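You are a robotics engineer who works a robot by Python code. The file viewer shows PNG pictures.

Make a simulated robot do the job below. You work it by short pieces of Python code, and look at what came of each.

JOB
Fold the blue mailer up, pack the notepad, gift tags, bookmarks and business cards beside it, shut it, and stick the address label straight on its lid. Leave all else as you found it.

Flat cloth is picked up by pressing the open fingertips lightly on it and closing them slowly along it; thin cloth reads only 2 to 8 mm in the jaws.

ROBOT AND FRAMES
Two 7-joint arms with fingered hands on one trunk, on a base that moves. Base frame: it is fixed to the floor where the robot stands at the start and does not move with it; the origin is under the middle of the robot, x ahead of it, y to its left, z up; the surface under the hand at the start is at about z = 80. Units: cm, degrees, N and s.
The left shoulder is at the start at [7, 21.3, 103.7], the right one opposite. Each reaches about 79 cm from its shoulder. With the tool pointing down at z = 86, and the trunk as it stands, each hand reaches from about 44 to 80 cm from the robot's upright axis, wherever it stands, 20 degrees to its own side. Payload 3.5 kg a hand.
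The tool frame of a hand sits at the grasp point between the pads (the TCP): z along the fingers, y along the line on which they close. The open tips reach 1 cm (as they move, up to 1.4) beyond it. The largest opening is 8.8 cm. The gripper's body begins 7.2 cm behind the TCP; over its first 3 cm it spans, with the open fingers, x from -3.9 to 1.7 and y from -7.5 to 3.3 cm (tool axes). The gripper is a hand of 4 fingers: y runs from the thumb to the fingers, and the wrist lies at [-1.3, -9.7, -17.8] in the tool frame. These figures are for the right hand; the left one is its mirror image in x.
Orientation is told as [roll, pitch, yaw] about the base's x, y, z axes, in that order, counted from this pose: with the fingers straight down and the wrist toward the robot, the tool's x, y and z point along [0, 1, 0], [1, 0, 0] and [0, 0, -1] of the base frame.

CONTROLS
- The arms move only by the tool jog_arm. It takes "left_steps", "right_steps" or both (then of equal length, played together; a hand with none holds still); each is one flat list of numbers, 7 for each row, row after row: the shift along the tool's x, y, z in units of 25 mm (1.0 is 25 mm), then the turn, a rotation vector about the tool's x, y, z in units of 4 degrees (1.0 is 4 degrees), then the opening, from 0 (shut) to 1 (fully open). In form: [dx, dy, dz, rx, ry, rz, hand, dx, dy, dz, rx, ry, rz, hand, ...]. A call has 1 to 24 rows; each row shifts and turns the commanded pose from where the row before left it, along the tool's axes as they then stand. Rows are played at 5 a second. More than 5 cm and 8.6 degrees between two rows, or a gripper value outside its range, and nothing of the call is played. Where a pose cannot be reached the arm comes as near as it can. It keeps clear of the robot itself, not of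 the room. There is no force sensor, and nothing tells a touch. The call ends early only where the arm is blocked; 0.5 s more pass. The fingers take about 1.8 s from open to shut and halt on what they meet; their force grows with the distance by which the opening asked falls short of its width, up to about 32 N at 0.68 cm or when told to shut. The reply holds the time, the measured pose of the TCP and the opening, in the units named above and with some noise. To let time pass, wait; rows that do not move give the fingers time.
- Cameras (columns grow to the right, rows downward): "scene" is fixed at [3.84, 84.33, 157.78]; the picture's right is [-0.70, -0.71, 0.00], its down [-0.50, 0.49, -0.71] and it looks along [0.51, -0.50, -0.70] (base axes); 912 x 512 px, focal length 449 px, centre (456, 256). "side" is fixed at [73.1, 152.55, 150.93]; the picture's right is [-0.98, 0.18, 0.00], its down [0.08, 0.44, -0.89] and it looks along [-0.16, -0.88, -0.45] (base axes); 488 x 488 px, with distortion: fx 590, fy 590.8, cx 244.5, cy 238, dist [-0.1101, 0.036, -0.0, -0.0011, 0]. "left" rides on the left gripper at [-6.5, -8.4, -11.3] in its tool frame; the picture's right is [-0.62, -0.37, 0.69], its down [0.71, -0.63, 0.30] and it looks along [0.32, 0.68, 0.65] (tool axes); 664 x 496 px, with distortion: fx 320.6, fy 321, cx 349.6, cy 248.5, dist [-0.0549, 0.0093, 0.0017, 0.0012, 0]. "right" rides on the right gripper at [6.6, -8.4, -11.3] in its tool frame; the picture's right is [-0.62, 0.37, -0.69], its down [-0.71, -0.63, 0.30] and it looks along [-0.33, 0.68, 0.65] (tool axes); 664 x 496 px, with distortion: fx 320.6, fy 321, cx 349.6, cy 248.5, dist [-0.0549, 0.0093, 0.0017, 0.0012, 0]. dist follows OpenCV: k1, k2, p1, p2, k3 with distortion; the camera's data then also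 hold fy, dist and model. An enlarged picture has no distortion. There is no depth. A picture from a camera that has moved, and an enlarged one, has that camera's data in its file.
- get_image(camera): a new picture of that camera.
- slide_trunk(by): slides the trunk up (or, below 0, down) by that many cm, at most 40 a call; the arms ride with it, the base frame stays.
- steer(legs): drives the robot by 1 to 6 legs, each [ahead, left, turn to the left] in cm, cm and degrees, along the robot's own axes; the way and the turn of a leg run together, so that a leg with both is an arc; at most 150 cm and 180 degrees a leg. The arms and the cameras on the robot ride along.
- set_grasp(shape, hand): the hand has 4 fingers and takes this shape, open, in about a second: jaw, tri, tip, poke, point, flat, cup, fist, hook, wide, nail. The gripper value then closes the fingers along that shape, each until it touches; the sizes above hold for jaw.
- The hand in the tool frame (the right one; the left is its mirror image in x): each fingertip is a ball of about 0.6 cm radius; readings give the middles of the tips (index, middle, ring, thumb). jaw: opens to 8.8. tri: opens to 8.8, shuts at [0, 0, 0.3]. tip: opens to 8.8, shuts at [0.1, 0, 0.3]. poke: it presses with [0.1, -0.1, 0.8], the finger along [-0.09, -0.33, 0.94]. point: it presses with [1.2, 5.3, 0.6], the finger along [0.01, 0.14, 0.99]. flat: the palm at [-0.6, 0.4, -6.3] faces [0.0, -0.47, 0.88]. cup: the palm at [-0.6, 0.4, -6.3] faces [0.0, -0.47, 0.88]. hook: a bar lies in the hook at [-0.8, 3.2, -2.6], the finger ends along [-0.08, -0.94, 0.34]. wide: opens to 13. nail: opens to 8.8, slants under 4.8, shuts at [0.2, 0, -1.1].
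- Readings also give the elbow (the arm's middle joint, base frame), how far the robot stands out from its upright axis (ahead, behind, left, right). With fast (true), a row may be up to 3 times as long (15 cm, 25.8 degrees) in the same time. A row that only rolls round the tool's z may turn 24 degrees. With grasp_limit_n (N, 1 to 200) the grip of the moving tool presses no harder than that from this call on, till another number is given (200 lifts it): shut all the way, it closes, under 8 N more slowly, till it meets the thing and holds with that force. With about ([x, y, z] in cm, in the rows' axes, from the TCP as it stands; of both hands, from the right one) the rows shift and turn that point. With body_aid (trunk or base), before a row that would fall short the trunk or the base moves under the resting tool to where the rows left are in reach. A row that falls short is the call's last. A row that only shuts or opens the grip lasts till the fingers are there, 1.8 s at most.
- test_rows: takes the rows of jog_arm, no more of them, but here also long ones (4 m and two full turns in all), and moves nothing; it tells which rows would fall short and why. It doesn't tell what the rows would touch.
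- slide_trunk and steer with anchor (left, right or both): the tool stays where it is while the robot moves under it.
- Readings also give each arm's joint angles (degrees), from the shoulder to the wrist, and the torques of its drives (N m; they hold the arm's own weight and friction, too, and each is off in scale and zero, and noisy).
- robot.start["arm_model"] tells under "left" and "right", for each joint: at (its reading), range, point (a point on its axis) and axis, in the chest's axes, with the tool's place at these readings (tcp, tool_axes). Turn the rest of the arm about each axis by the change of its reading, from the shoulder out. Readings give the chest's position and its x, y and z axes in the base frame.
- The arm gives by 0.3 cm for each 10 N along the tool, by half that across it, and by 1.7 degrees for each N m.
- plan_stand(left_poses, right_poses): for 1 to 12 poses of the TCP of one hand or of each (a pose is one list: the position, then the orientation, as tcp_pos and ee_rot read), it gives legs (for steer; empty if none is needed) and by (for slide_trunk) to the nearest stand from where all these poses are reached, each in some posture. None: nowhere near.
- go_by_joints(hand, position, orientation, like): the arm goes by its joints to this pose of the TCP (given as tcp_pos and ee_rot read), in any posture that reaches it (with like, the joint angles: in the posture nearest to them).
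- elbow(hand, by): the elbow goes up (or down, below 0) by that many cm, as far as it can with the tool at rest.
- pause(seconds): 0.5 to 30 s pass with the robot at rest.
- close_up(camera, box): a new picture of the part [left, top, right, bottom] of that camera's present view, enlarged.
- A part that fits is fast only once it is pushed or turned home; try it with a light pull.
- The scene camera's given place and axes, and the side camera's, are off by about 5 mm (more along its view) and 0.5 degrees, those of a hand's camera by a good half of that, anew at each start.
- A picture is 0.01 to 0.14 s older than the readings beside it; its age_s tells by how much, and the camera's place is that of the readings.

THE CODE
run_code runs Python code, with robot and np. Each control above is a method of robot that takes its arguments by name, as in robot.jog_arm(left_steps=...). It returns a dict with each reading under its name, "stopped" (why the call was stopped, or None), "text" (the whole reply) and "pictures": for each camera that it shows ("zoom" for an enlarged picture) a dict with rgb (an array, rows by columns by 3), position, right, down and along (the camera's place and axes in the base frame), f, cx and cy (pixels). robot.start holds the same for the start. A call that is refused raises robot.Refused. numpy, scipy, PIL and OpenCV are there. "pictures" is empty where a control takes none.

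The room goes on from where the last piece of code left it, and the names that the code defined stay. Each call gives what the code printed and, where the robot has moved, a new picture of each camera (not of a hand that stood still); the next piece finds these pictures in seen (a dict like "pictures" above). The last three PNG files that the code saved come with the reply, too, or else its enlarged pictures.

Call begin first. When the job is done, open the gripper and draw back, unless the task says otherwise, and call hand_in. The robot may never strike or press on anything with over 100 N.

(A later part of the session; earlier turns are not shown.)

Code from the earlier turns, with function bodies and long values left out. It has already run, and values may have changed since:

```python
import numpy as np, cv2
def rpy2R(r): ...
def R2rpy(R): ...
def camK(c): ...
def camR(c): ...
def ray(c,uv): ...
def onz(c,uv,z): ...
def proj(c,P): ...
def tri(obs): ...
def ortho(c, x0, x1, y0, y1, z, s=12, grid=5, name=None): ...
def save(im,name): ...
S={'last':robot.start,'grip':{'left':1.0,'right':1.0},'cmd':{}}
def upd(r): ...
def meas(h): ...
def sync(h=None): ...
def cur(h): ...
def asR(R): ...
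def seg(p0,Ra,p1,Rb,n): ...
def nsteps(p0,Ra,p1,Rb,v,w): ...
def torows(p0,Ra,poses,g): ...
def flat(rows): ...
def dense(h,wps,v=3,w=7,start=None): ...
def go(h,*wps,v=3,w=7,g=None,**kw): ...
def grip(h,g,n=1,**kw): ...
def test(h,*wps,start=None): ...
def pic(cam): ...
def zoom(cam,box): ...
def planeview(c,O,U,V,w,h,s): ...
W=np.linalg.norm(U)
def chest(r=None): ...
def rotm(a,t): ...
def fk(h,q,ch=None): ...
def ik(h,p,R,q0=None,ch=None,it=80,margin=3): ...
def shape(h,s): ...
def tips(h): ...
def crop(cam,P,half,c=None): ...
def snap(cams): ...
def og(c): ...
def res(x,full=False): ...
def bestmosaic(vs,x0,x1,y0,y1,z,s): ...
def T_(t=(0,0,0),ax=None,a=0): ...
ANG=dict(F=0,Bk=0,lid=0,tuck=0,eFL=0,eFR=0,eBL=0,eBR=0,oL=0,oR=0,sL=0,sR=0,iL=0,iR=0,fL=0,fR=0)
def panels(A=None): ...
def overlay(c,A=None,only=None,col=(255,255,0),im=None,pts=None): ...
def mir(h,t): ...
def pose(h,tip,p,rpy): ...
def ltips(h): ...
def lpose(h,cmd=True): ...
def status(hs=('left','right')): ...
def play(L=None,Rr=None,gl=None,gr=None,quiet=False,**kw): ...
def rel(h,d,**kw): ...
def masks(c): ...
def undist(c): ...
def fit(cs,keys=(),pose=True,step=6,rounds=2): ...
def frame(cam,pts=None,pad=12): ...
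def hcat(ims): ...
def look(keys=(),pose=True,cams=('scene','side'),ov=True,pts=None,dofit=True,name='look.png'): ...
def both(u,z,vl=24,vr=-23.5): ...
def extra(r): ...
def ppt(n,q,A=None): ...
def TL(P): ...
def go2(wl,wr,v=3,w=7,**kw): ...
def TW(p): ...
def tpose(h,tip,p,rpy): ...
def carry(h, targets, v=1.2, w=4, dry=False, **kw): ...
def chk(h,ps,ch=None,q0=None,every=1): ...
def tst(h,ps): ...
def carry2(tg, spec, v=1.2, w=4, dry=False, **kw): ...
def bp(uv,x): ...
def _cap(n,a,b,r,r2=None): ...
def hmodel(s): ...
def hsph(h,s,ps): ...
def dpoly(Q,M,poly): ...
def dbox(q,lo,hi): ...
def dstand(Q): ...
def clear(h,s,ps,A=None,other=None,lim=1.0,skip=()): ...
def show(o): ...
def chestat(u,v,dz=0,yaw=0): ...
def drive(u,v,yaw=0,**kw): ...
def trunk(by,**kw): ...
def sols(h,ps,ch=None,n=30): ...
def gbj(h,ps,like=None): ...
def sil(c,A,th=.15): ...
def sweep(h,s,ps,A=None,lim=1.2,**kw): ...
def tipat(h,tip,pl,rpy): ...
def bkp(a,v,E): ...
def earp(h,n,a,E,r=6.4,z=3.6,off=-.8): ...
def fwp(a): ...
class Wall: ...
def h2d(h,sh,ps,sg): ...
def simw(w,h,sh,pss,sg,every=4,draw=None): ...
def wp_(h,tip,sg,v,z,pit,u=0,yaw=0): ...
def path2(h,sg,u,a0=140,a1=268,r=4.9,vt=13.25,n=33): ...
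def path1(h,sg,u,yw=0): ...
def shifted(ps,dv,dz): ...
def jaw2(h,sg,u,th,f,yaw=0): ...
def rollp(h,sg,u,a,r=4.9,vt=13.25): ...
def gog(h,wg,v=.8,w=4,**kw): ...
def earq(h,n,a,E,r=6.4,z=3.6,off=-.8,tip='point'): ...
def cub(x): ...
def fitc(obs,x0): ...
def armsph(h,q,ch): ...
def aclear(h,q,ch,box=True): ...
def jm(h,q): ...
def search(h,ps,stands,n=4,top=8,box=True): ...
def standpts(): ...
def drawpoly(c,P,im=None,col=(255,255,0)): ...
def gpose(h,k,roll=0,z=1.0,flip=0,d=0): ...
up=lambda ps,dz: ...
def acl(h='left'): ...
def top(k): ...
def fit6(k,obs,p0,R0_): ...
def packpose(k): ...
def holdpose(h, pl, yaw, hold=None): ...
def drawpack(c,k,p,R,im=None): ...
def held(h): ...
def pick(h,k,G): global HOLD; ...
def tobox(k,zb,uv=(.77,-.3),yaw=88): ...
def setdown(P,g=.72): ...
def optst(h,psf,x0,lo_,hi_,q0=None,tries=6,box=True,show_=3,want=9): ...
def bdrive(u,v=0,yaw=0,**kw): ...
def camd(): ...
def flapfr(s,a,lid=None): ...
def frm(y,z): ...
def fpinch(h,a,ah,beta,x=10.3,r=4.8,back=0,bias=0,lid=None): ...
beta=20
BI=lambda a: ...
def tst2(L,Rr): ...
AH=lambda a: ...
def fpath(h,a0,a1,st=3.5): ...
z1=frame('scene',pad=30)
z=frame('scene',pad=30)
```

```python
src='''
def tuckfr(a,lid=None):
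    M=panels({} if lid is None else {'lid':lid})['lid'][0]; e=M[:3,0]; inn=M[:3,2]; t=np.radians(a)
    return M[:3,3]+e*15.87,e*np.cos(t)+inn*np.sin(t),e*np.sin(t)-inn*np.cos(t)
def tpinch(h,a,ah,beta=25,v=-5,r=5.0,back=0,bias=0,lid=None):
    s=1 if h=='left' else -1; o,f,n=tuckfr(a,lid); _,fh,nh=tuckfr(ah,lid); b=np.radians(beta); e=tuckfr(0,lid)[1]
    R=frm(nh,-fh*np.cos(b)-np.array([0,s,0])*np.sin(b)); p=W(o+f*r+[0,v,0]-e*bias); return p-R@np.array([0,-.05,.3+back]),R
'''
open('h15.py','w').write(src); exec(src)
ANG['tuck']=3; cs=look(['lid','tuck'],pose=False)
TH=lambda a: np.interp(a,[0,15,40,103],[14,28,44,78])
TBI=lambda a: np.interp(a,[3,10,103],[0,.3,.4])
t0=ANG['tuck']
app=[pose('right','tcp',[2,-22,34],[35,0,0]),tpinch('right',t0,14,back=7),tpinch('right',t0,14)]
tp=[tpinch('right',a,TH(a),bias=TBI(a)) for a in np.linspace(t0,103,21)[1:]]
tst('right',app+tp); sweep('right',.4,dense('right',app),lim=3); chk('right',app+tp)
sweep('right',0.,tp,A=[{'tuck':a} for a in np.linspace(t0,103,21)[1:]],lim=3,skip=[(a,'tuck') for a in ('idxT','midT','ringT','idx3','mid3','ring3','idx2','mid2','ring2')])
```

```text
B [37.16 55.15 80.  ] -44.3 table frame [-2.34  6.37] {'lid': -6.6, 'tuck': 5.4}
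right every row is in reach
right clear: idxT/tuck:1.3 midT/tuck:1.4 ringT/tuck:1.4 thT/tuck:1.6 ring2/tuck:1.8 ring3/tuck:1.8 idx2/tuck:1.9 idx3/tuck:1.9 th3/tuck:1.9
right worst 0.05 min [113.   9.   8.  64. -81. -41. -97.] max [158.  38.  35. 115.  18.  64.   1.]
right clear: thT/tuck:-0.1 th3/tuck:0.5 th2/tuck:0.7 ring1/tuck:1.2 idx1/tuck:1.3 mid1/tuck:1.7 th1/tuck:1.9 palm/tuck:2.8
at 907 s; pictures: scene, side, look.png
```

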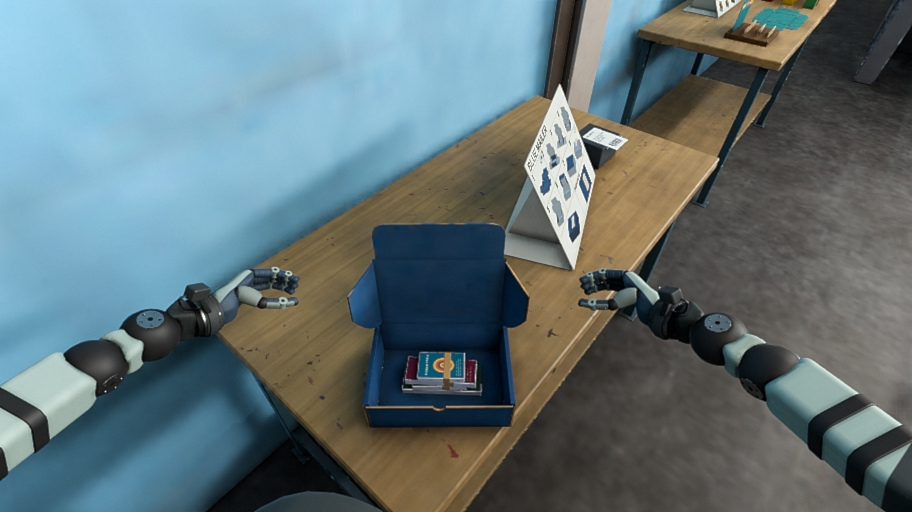

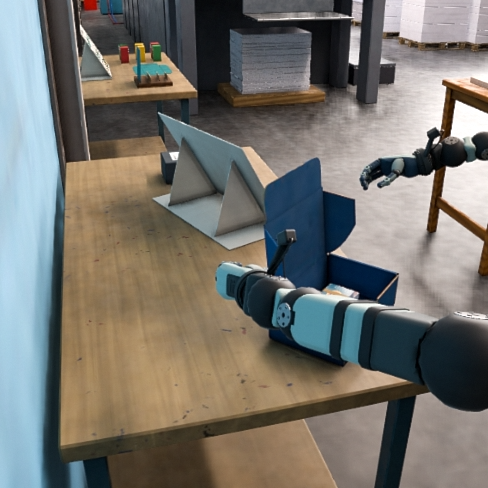

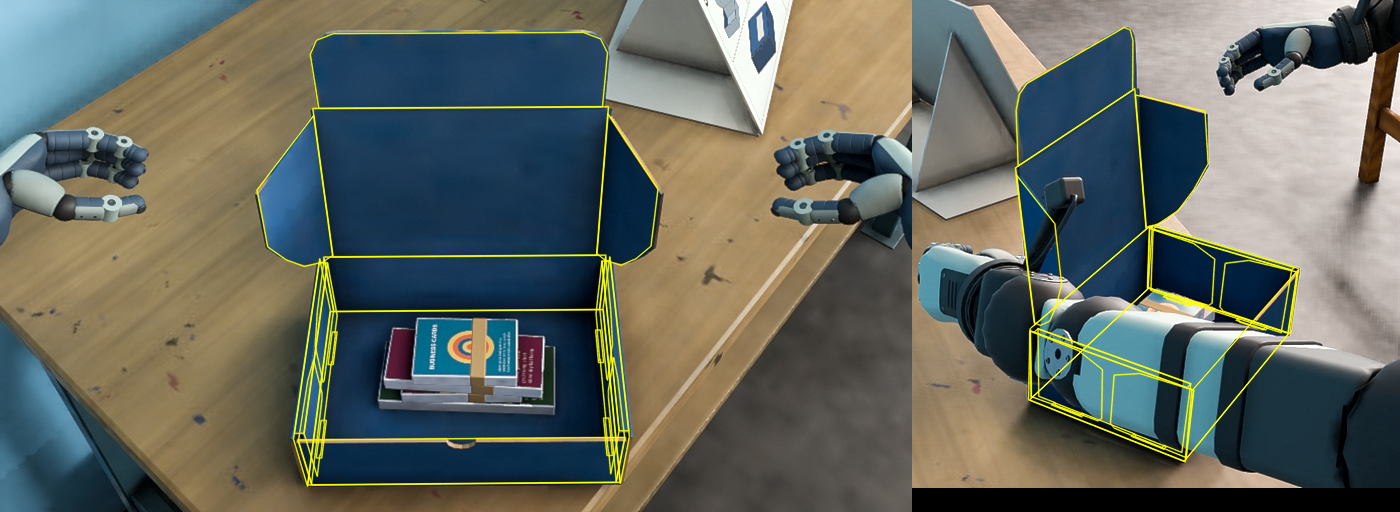

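```python
t0=ANG['tuck']
app=[pose('right','tcp',[2,-22,34],[35,0,0]),tpinch('right',t0,14,back=7),tpinch('right',t0,14)]
go('left',pose('left','tcp',[6,33,20],[-68,5,-12]),quiet=True)
go('right',*app[:2],v=2.5,w=6,quiet=True); go('right',app[2],v=1.2,g=.35)
cl=pic('left'); z=frame('side',pad=30); save(hcat([overlay(c,only=['lid','tuck']) for c in (cl,z)]),'a.png')
```

```text
R [10.86 -5.17 29.17] [25.1 -5.3 -0. ] w 2.93 err [-0.19 -0.04  0.22] 0.2 idx [13.   -4.53 29.19] th [ 8.73 -5.03 28.7 ] J [141, 11, 33, 72, 15, -26, 3]
at 914 s; pictures: scene, right, left, side, a.png
```

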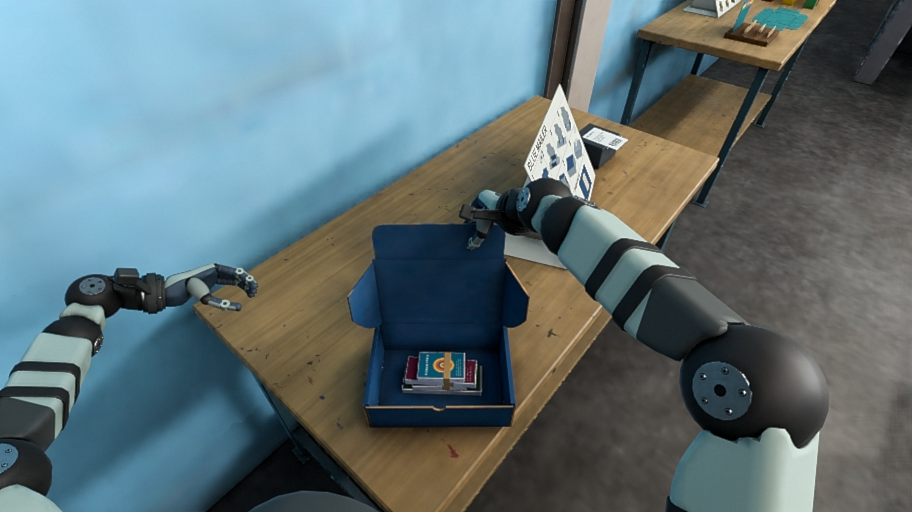

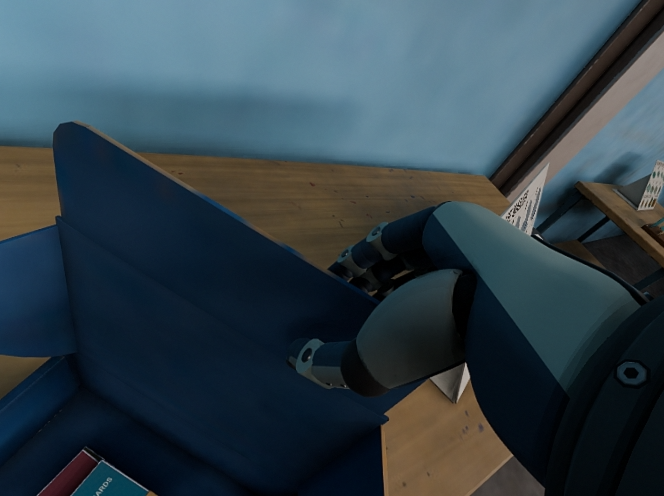

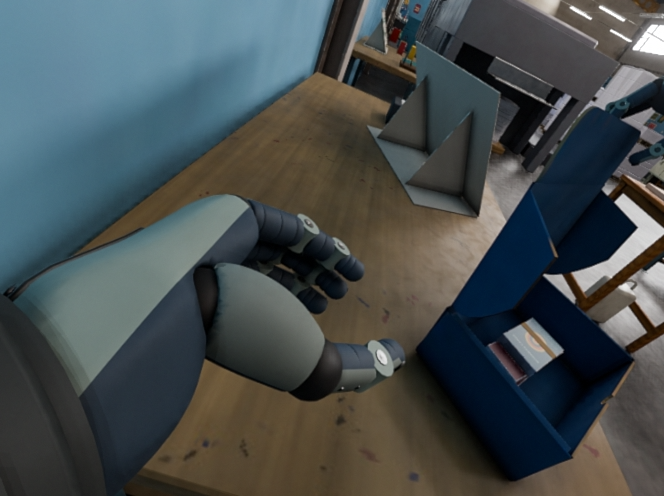

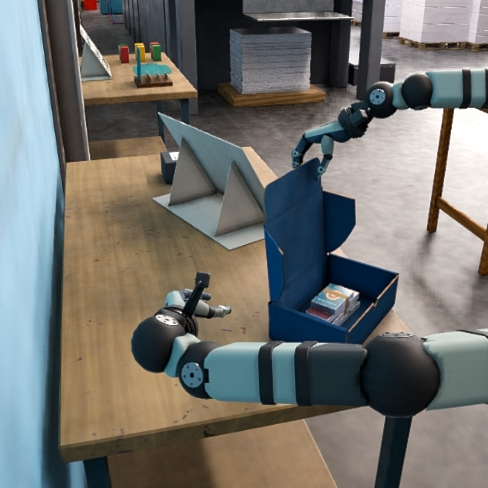

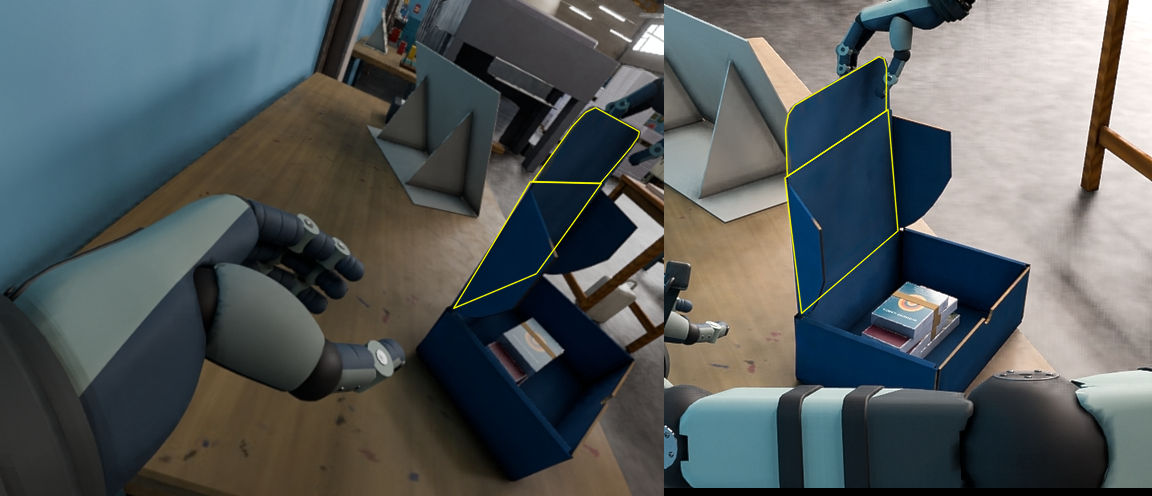

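```python
go('left',pose('left','tcp',[-8,30,25],[-68,5,-10]),quiet=True)
grip('right',0,grasp_limit_n=20,quiet=True); grip('right',0,n=2)
def tpath(a0,a1,st=3): return [tpinch('right',a,TH(a),bias=TBI(a)) for a in np.linspace(a0,a1,int(abs(a1-a0)/st)+2)[1:]]
play(Rr=tpath(t0,50,2.5))
ANG['tuck']=50
cl=pic('left'); z=frame('side',pad=30); save(hcat([overlay(c,only=['lid','tuck','base']) for c in (cl,z)]),'a.png')
```

```text
R [10.9  -5.12 29.17] [25.2 -5.4  0.2] w 0.01 err [-0.15  0.    0.22] 0.3 idx [11.16 -4.5  29.13] th [10.19 -5.05 28.97] J [140, 11, 34, 72, 16, -26, 2]
R [ 7.01 -5.18 28.64] [ 25.8 -41.4  -0.5] w 0.01 err [-0.24 -0.05  1.31] 0.8 idx [ 7.49 -4.47 28.89] th [ 6.65 -5.08 28.28] J [146, 21, 30, 110, 1, 34, -12]
at 923 s; pictures: scene, right, left, side, a.png
```

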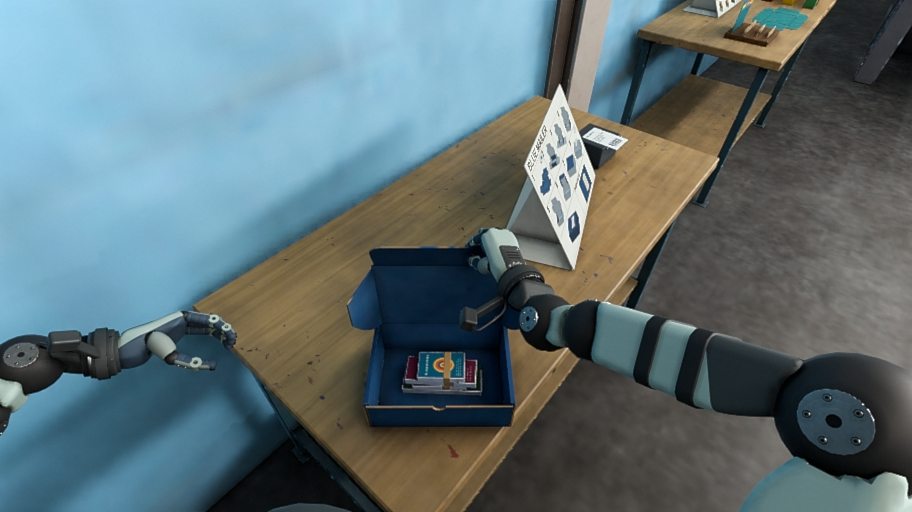

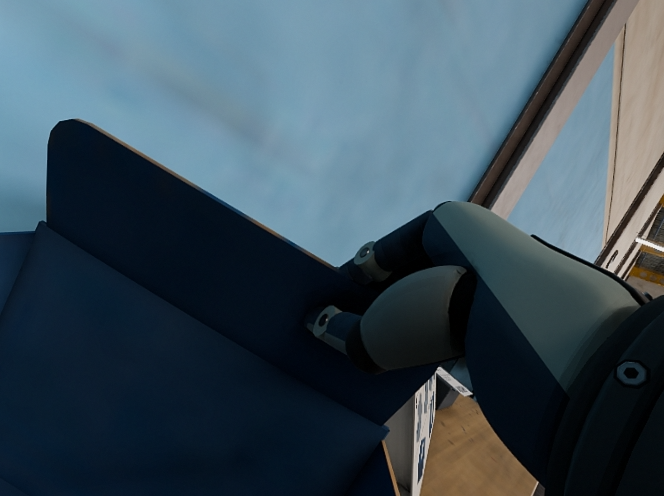

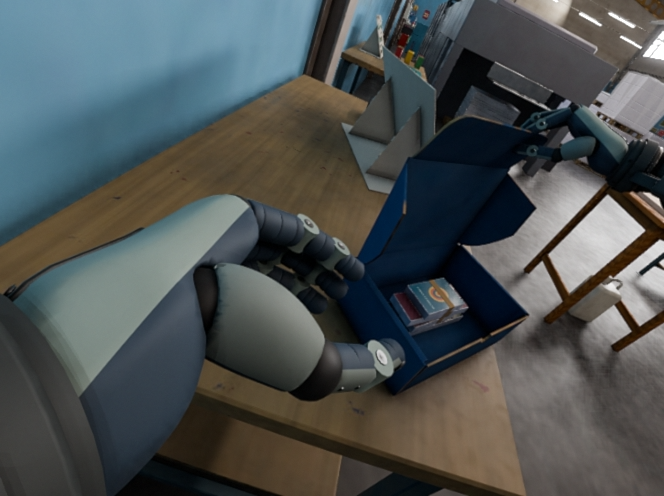

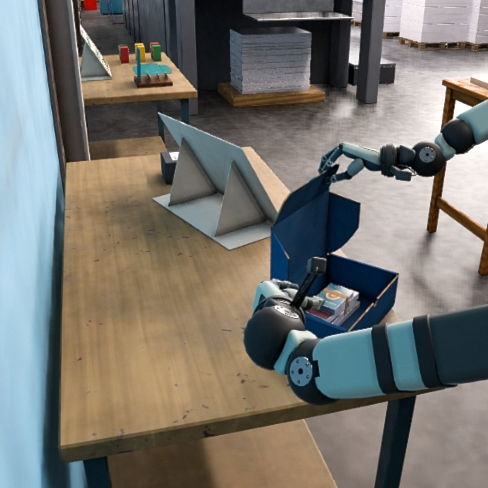

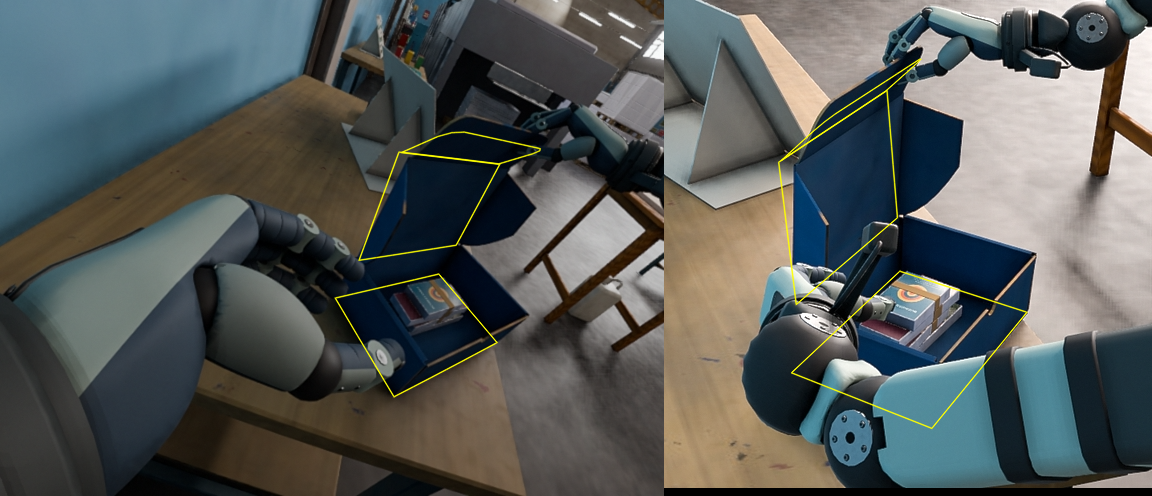

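```python
print(S['last']['right_joint torques'])
def TH(a): return np.interp(a,[0,15,50,70,103],[14,28,49.4,56,78])
play(Rr=tpath(50,66,2)); print(S['last']['right_joint torques'])
ANG['tuck']=45; ANG['lid']=-3
cl=pic('left'); z=frame('side',pad=30); fit([cl,z,frame('scene')],['lid','tuck'],pose=False); save(hcat([overlay(c,only=['lid','tuck','base']) for c in (cl,z)]),'a.png')
```

```text
[3.92, -2.92, -0.06, -0.87, 1.19, -1.02, -0.26]
R [ 6.04 -5.12 27.36] [ 25.1 -47.2   0.1] w 0.01 err [-0.29  0.    1.12] 1.0 idx [ 6.31 -4.5  27.46] th [ 5.63 -5.02 26.63] J [144, 21, 27, 114, -7, 44, -21]
[5.2, -2.52, -0.04, -0.89, 0.9, -0.77, -0.02]
B [37.16 55.15 80.  ] -44.3 table frame [-2.34  6.37] {'lid': -2.4, 'tuck': 70.1}
at 925 s; pictures: scene, right, side, a.png
```

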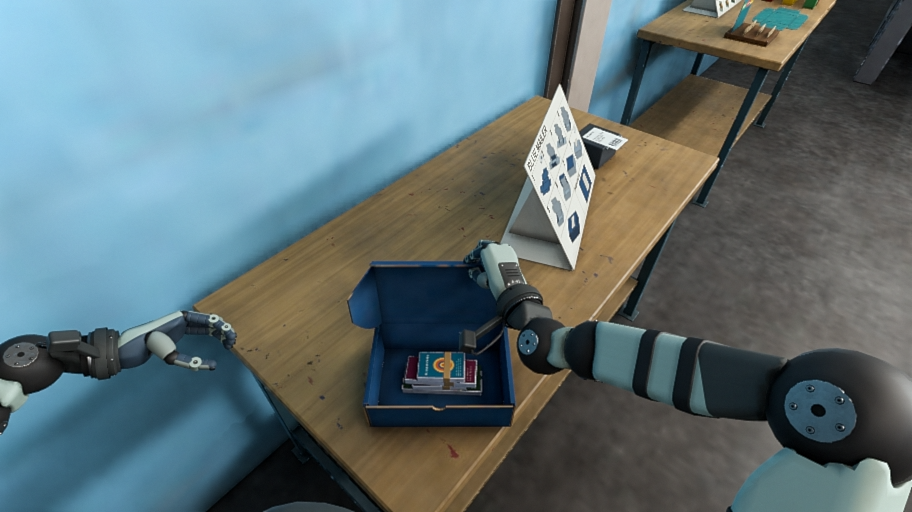

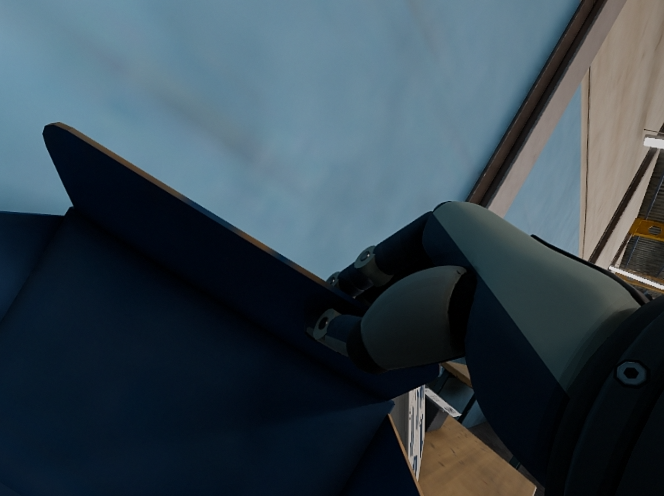

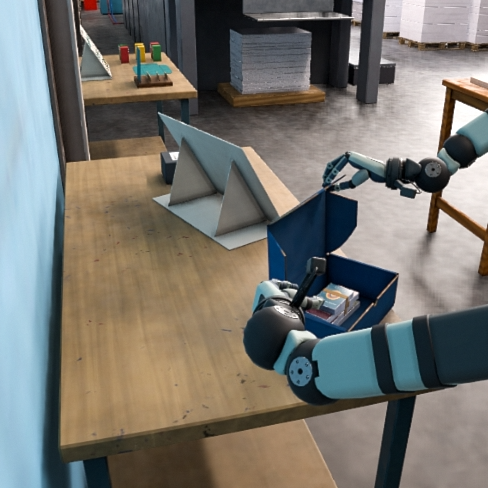

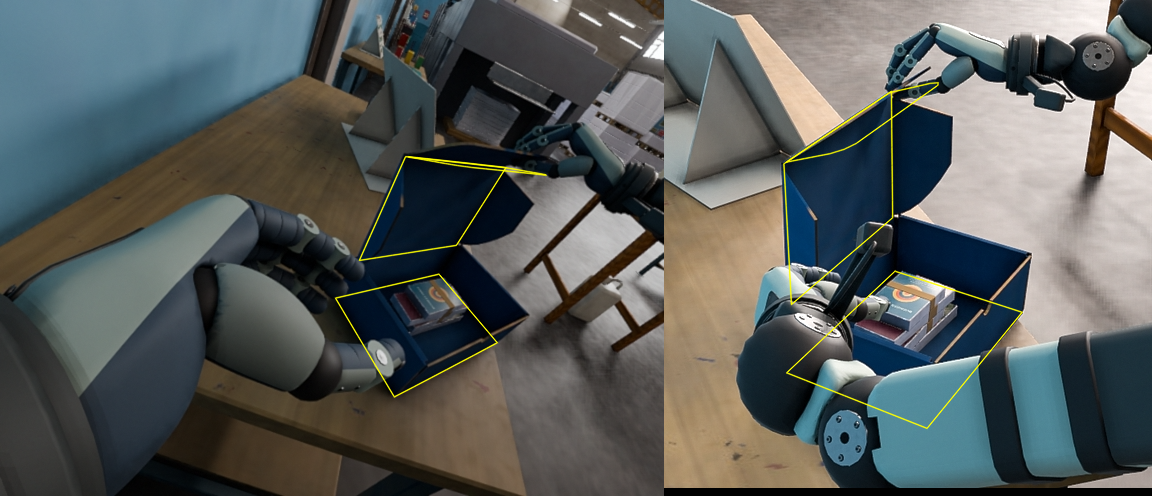

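```python
ANG['lid']=-6.6
def tang():
    t=ltips('right'); p=(t[3]+(t[0]*.64+t[1]*.36))/2; o=panels()['lid'][0][:3,3]; d=np.hypot(p[0]-o[0],p[2]-o[2]); a=np.degrees(np.arccos((d*d-15.87**2-25)/158.7)); print('tuck by pinch',a.round(1),'pinch',p); return a
tang()
def TH(a): return np.interp(a,[66,85,110],[54.7,62,78])
def TBI(a): return .36
play(Rr=tpath(66,95,2.5)); tang()
play(Rr=tpath(95,104,2)); a=tang(); print(S['last']['right_joint torques'])
ANG['tuck']=a; ANG['lid']=-4
cl=pic('left'); z=frame('side',pad=30); save(hcat([overlay(c,only=['lid','tuck','base']) for c in (cl,z)]),'a.png')
```

```text
tuck by pinch 54.9 pinch [ 6.04 -5.   27.02]
R [ 5.36 -5.14 25.01] [ 25.2 -61.2  -0.4] w 0.01 err [-0.14 -0.02  1.2 ] 1.3 idx [ 5.5  -4.44 25.13] th [ 5.14 -5.13 24.14] J [134, 12, 11, 114, -58, 62, -56]
tuck by pinch 86.5 pinch [ 5.43 -5.05 24.65]
R [ 5.46 -5.19 24.4 ] [ 25.3 -66.9  -0.7] w 0.03 err [-0.03 -0.07  1.4 ] 1.3 idx [ 5.59 -4.49 24.53] th [ 5.33 -5.18 23.51] J [124, 9, 8, 109, -84, 64, -79]
tuck by pinch 93.9 pinch [ 5.59 -5.1  24.05]
[4.21, -1.29, -1.36, 0.74, 1.49, -0.1, 0.26]
at 930 s; pictures: scene, right, side, a.png
```

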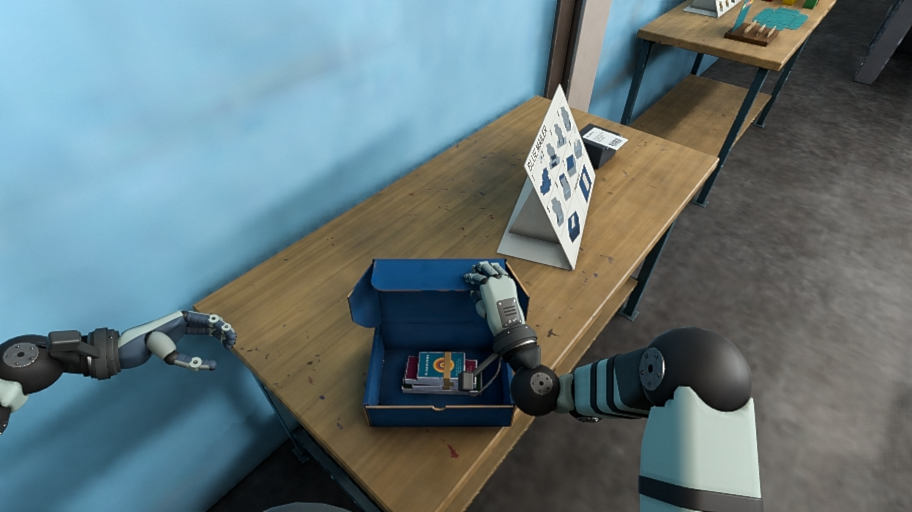

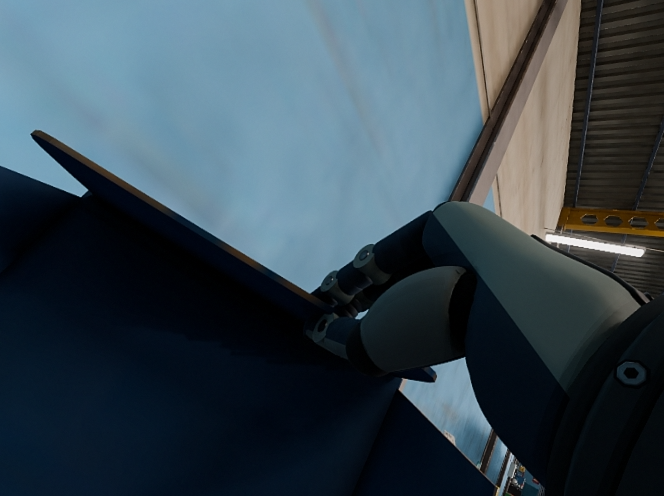

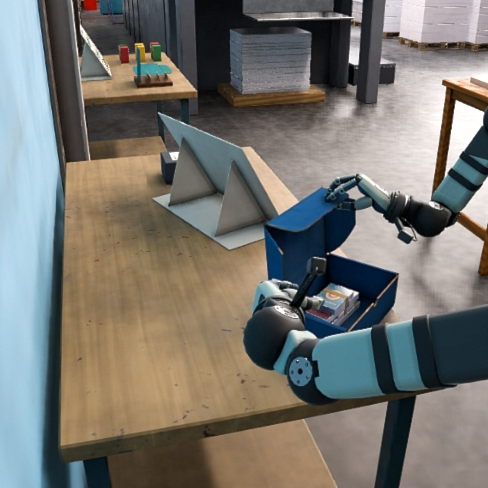

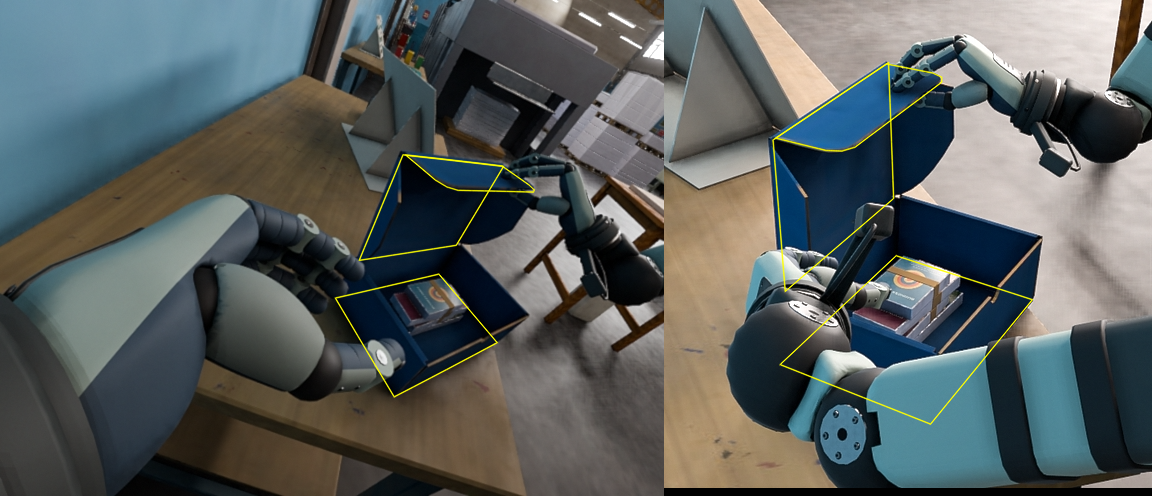

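```python
rel('right',[0,0,-.3],v=.3,quiet=True); tang()
ANG['lid']=-6.6
def TBI(a): return np.interp(a,[62,104],[-.2,.36])
def TH(a): return np.interp(a,[62,85,110],[58,64,78])
play(Rr=tpath(104,64,4)); tang()
grip('right',.4,grasp_limit_n=200,quiet=True)
go('right',tpinch('right',64,59,back=6),v=1.2,quiet=True)
go('right',pose('right','tcp',[-3,-24,30],[50,-20,-10]),v=2.5,w=6)
ANG['tuck']=62; ANG['lid']=-5
cl=pic('left'); cs=[frame('scene'),frame('side'),cl]; fit(cs[:2],['lid','tuck','fL','fR'],pose=True); save(hcat([overlay(c,only=['lid','tuck','base','fL','fR']) for c in cs[1:]]),'a.png'); save(overlay(cs[0]),'b.png')
```

```text
tuck by pinch 96.5 pinch [ 5.61 -5.02 23.83]
R [ 6.49 -5.28 27.15] [ 24.8 -50.1   0.1] w 0.0 err [ 0.   -0.16  0.25] 0.2 idx [ 6.79 -4.71 27.29] th [ 6.12 -5.11 26.49] J [142, 23, 28, 115, -11, 48, -28]
tuck by pinch 58.7 pinch [ 6.5  -5.12 26.85]
R [ -3.19 -23.9   30.21] [ 50. -20. -10.] w 3.44 err [-0.19  0.1   0.21] 0.0 idx [ -0.92 -23.79  31.23] th [ -5.3  -23.25  29.23] J [171, 77, 26, 118, 24, -5, -22]
B [37.26 55.05 80.  ] -44.5 table frame [-2.25  6.26] {'lid': -3.8, 'tuck': 60.9, 'fL': 58.3, 'fR': 60.0}
at 939 s; pictures: scene, right, side, a.png, b.png
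```

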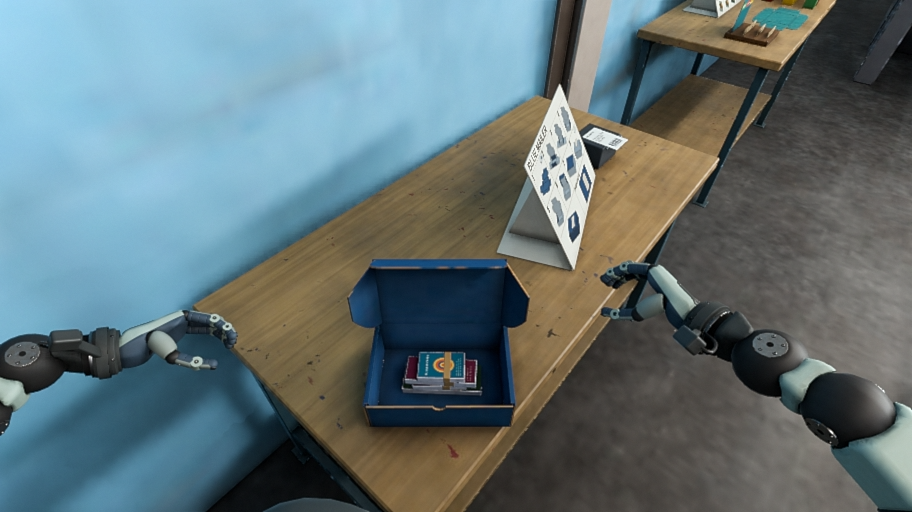

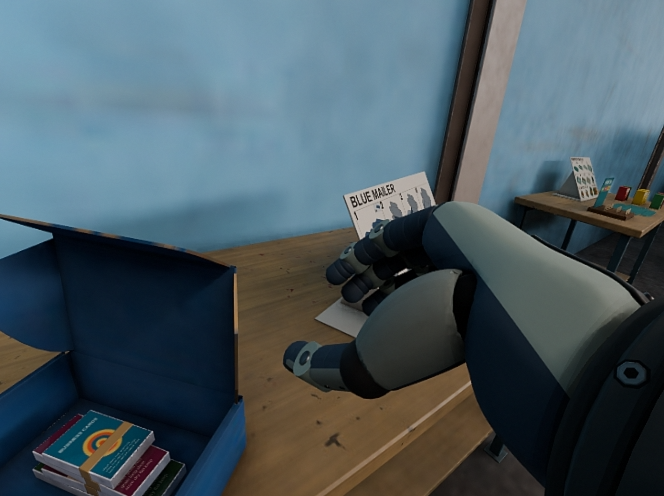

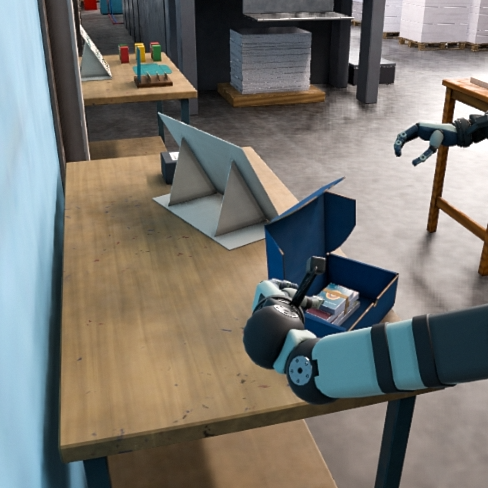

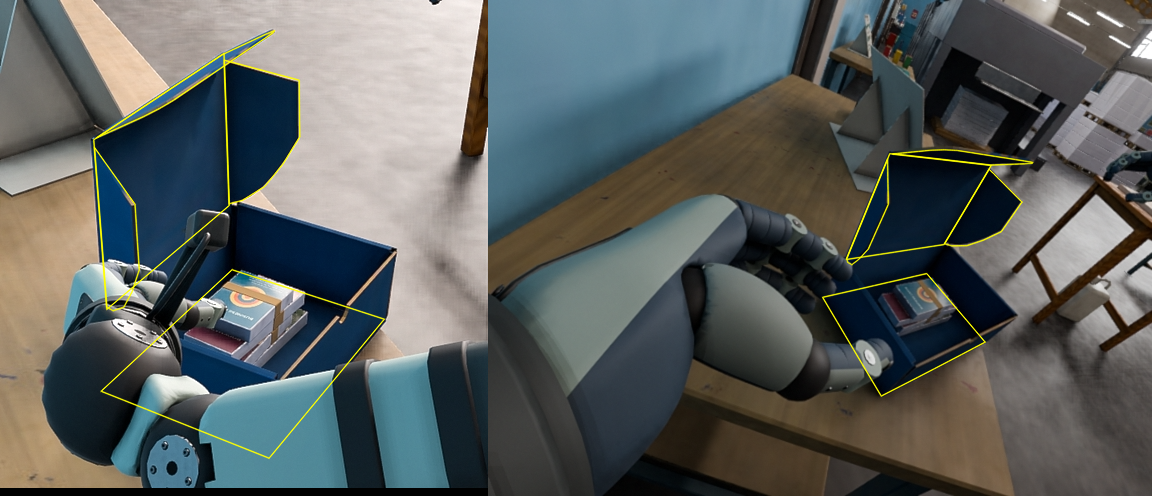

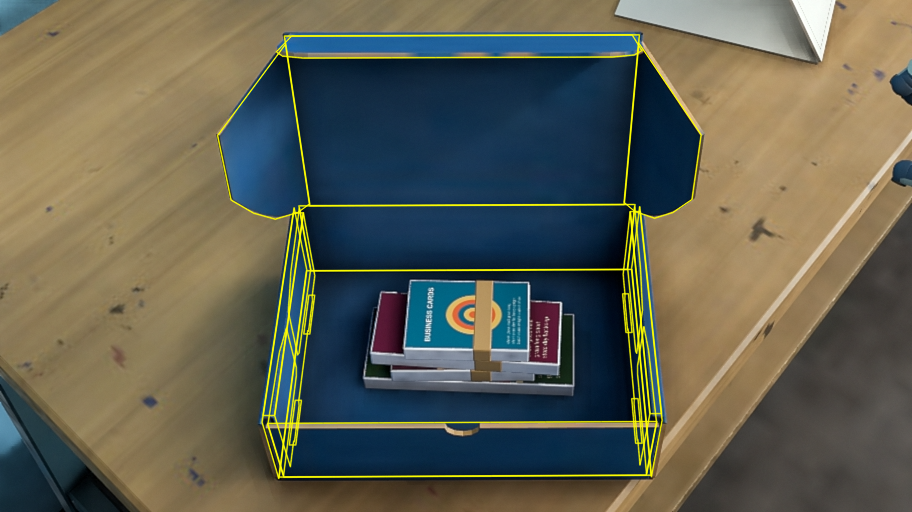

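```python
src='''
def chan(h,a,r=5.2,x=10.0,beta=20,gf=None,out=0,g=None):
    s=1 if h=='left' else -1; o,e,f,n=flapfr(s,a); _,_,f0,n0=flapfr(s,0); b=np.radians(beta)
    th=o+e*x+f*r+n*.75+f0*out; d=-(th-o)@n0
    if g is None: g=float(np.clip((d+gf-1.3)/8.7,0,1))
    R=frm(n0,-f0*np.cos(b)-e*np.sin(b)); return (W(th)-R@np.array([0,-.7-4.3*g,.2]),R),g
def gog2(wl,wr,v=.8,w=4,**kw):
    P={h:[] for h in('left','right')}; Gs={h:[] for h in P}; a={h:cur(h) for h in P}; g0=dict(S['grip']); gl=dict(g0)
    for l,r in zip(wl,wr):
        t={'left':l,'right':r}; n=max(max(nsteps(*a[h],*t[h][0],v,w),int(np.ceil(abs(t[h][1]-g0[h])/.07))) for h in P)
        for h in P:
            P[h]+=seg(*a[h],*t[h][0],n)
            for g in np.linspace(g0[h],t[h][1],n+1)[1:]:
                if abs(g-gl[h])>=.036: gl[h]=float(g)
                Gs[h].append(gl[h])
            a[h],g0[h]=t[h]
    return play(L=P['left'],Rr=P['right'],gl=Gs['left'],gr=Gs['right'],**kw)
'''
open('h16.py','w').write(src); exec(src)
CH={h:[chan(h,58,out=8,g=.63),chan(h,58,out=1,g=.63),chan(h,60,g=.63),chan(h,75,out=-.15,g=.63),chan(h,90,out=-.3,g=.63),chan(h,102,out=-.3,g=.63),chan(h,110,out=-.3,gf=1.1),chan(h,118,out=-.3,gf=.8),chan(h,125,out=-.3,gf=.65)] for h in ('left','right')}
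print([round(g,2) for p,g in CH['left']])
tst2([p for p,g in CH['left']],[p for p,g in CH['right']])
for (p,g),a in zip(CH['left'],[58,58,60,75,90,102,110,118,125]): print(a,show(clear('left',round(g,2),p,{'fL':a},lim=1.3)))
for h in CH: sweep(h,.63,dense(h,[CH[h][0][0]]),lim=4)
```

```text
[0.63, 0.63, 0.63, 0.63, 0.63, 0.63, 0.57, 0.51, 0.46]
every row is in reach
left fingertips at the last pose, as now bent (base frame): [[49.9, 54.3, 98.4], [50.2, 54.7, 97.1], [50.6, 55.4, 95.9], [46.7, 57.9, 98.4]]
right fingertips at the last pose, as now bent (base frame): [[38.3, 42.2, 98.5], [37.9, 41.9, 97.2], [37.2, 41.5, 96.0], [34.7, 45.4, 98.5]]
58 
58 thT/fL:0.9
60 thT/fL:0.0 th3/fL:0.6 th2/fL:1.3
75 thT/fL:-0.1 th3/fL:0.6
90 thT/fL:-0.3 th3/fL:0.5 idxT/lid:0.8 idxT/fL:0.8 midT/lid:1.0 midT/fL:1.0 th2/fL:1.2
102 thT/fL:-0.3 th3/fL:0.5 idxT/lid:0.7 midT/lid:0.8 ringT/lid:0.8 midT/fL:0.8 ringT/fL:0.8 idxT/fL:1.0 idx2/lid:1.1
110 thT/fL:-0.3 idxT/lid:0.3 midT/lid:0.4 ringT/lid:0.4 ringT/fL:0.4 th3/fL:0.5 idx2/lid:0.7 idx3/lid:0.7 idx2/fL:0.8
118 thT/fL:-0.3 idxT/lid:-0.0 midT/lid:0.0 ringT/lid:0.0 idx2/lid:0.4 idx3/lid:0.4 ring2/lid:0.4 ring3/lid:0.4 ring2/fL:0.4
125 thT/fL:-0.3 idxT/lid:-0.2 midT/lid:-0.1 ringT/lid:-0.1 idx2/lid:0.3 idx3/lid:0.3 ring2/lid:0.3 ring3/lid:0.3 mid2/lid:0.5
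left clear: 
right clear:
at 939 s; pictures: scene, side
```

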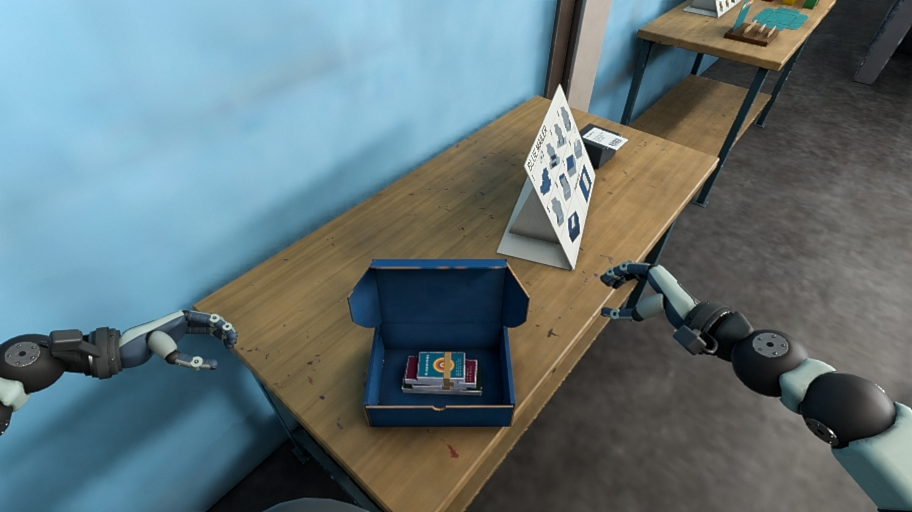

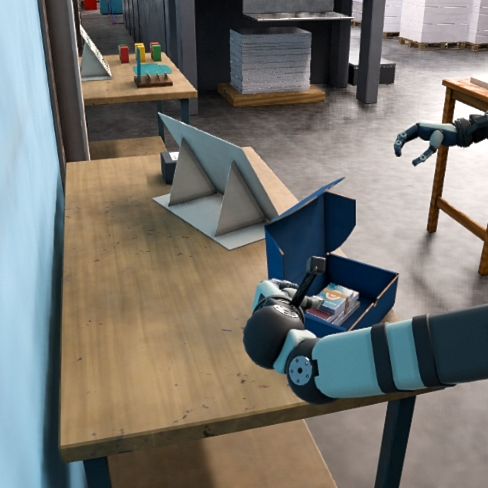

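```python
gog2(CH['left'][:1],CH['right'][:1],v=2.5,w=6,quiet=True)
gog2(CH['left'][1:2],CH['right'][1:2],v=1.2,quiet=True)
gog2(CH['left'][2:6],CH['right'][2:6],v=.4)
ANG.update(fL=102,fR=102)
z=frame('scene',pad=20); save(overlay(z,only=['lid','fL','fR','base']),'a.png')
```

```text
L [ 7.41 10.91 18.15] [-70.4   5.8  -0.4] w 5.47 err [-0.17  0.01 -0.04] 0.5 idx [10.79 10.44 18.17] th [ 3.89 10.72 18.43] J [123, 34, 22, 86, -32, -13, 20]
R [  7.55 -11.13  18.44] [69.9  5.5  0.1] w 5.45 err [-0.03 -0.23  0.25] 0.2 idx [ 10.87 -10.68  18.52] th [  4.04 -11.    18.71] J [114, 45, 47, 86, -10, -19, 5]
at 947 s; pictures: scene, right, left, side, a.png
```

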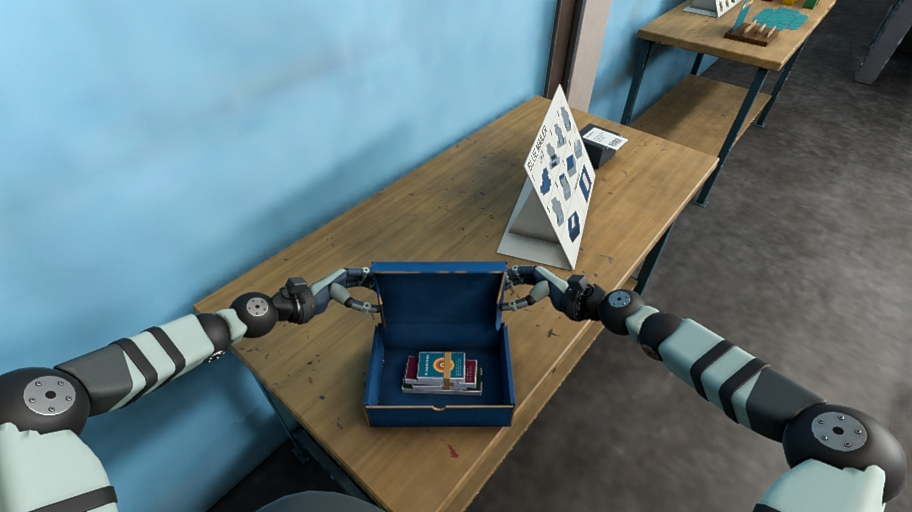

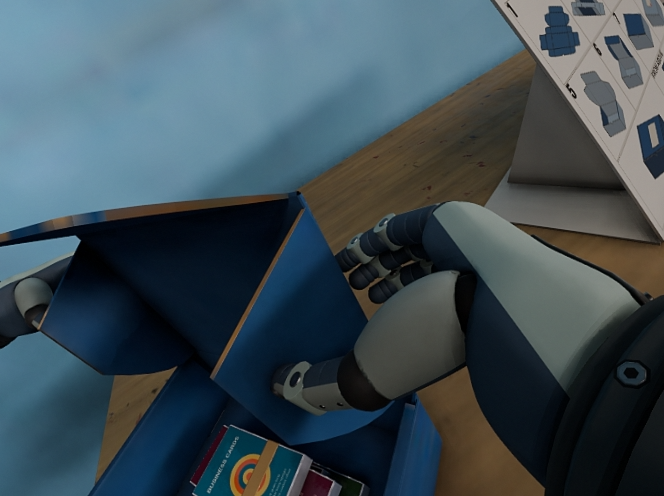

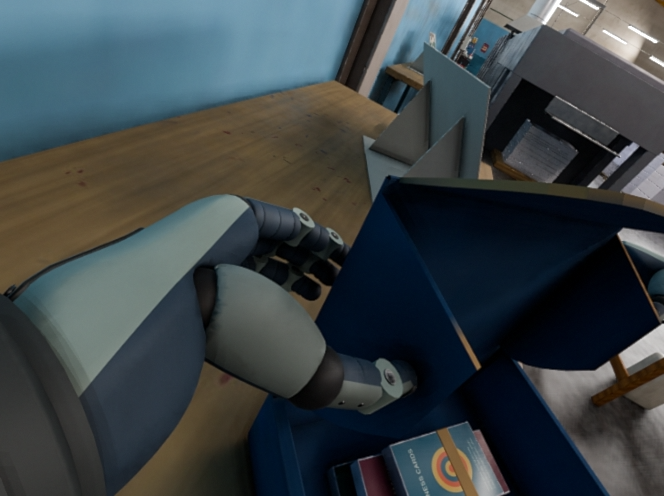

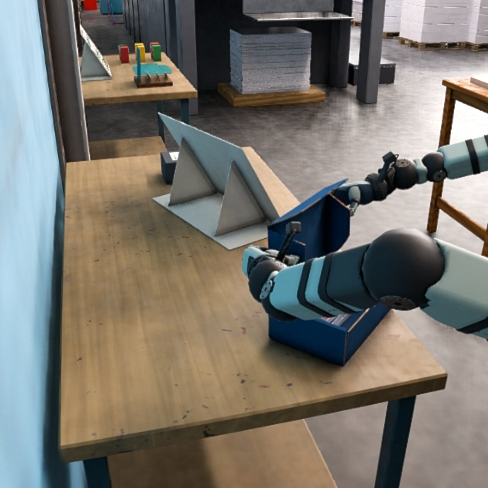

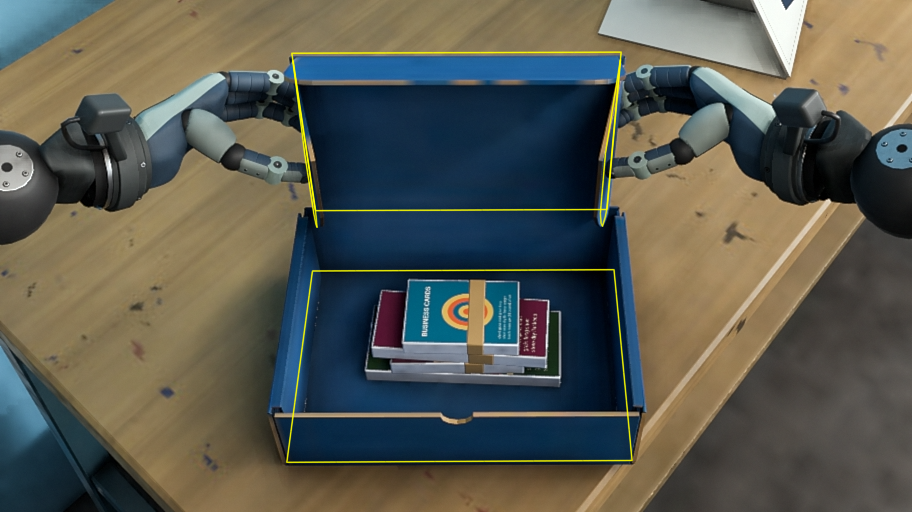

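```python
gog2(CH['left'][6:],CH['right'][6:],v=.3)
play(L=[cur('left')]*2,Rr=[cur('right')]*2,quiet=True)
ANG.update(fL=125,fR=125)
z=frame('scene',pad=20); cl=pic('left'); cr=pic('right'); save(overlay(z,only=['lid','fL','fR','base']),'a.png'); save(hcat([overlay(c,only=['lid','fL','fR']) for c in (cl,cr)]),'b.png')
back={h:[chan(h,110,gf=1.2),chan(h,95,g=.63),chan(h,85,g=.63),chan(h,85,out=7,g=.63)] for h in CH}
gog2(back['left'][:3],back['right'][:3],v=.6,quiet=True); gog2(back['left'][3:],back['right'][3:],v=1.5,quiet=True)
ANG.update(fL=88,fR=88)
z=frame('scene',pad=20); save(overlay(z,only=['lid','fL','fR','base']),'c.png')
```

```text
L [ 7.25  8.88 18.19] [-70.4   5.7  -0.1] w 2.91 err [-0.18  0.   -0.01] 0.4 idx [ 9.26  8.39 18.35] th [ 5.59  8.71 18.13] J [123, 32, 23, 88, -31, -10, 20]
R [ 7.4  -8.87 18.7 ] [69.8  5.7  0.1] w 3.95 err [-0.03  0.01  0.5 ] 0.2 idx [10.09 -8.39 18.82] th [ 4.91 -8.73 18.68] J [114, 44, 49, 88, -8, -16, 5]
at 954 s; pictures: scene, right, left, side, a.png, b.png, c.png
```

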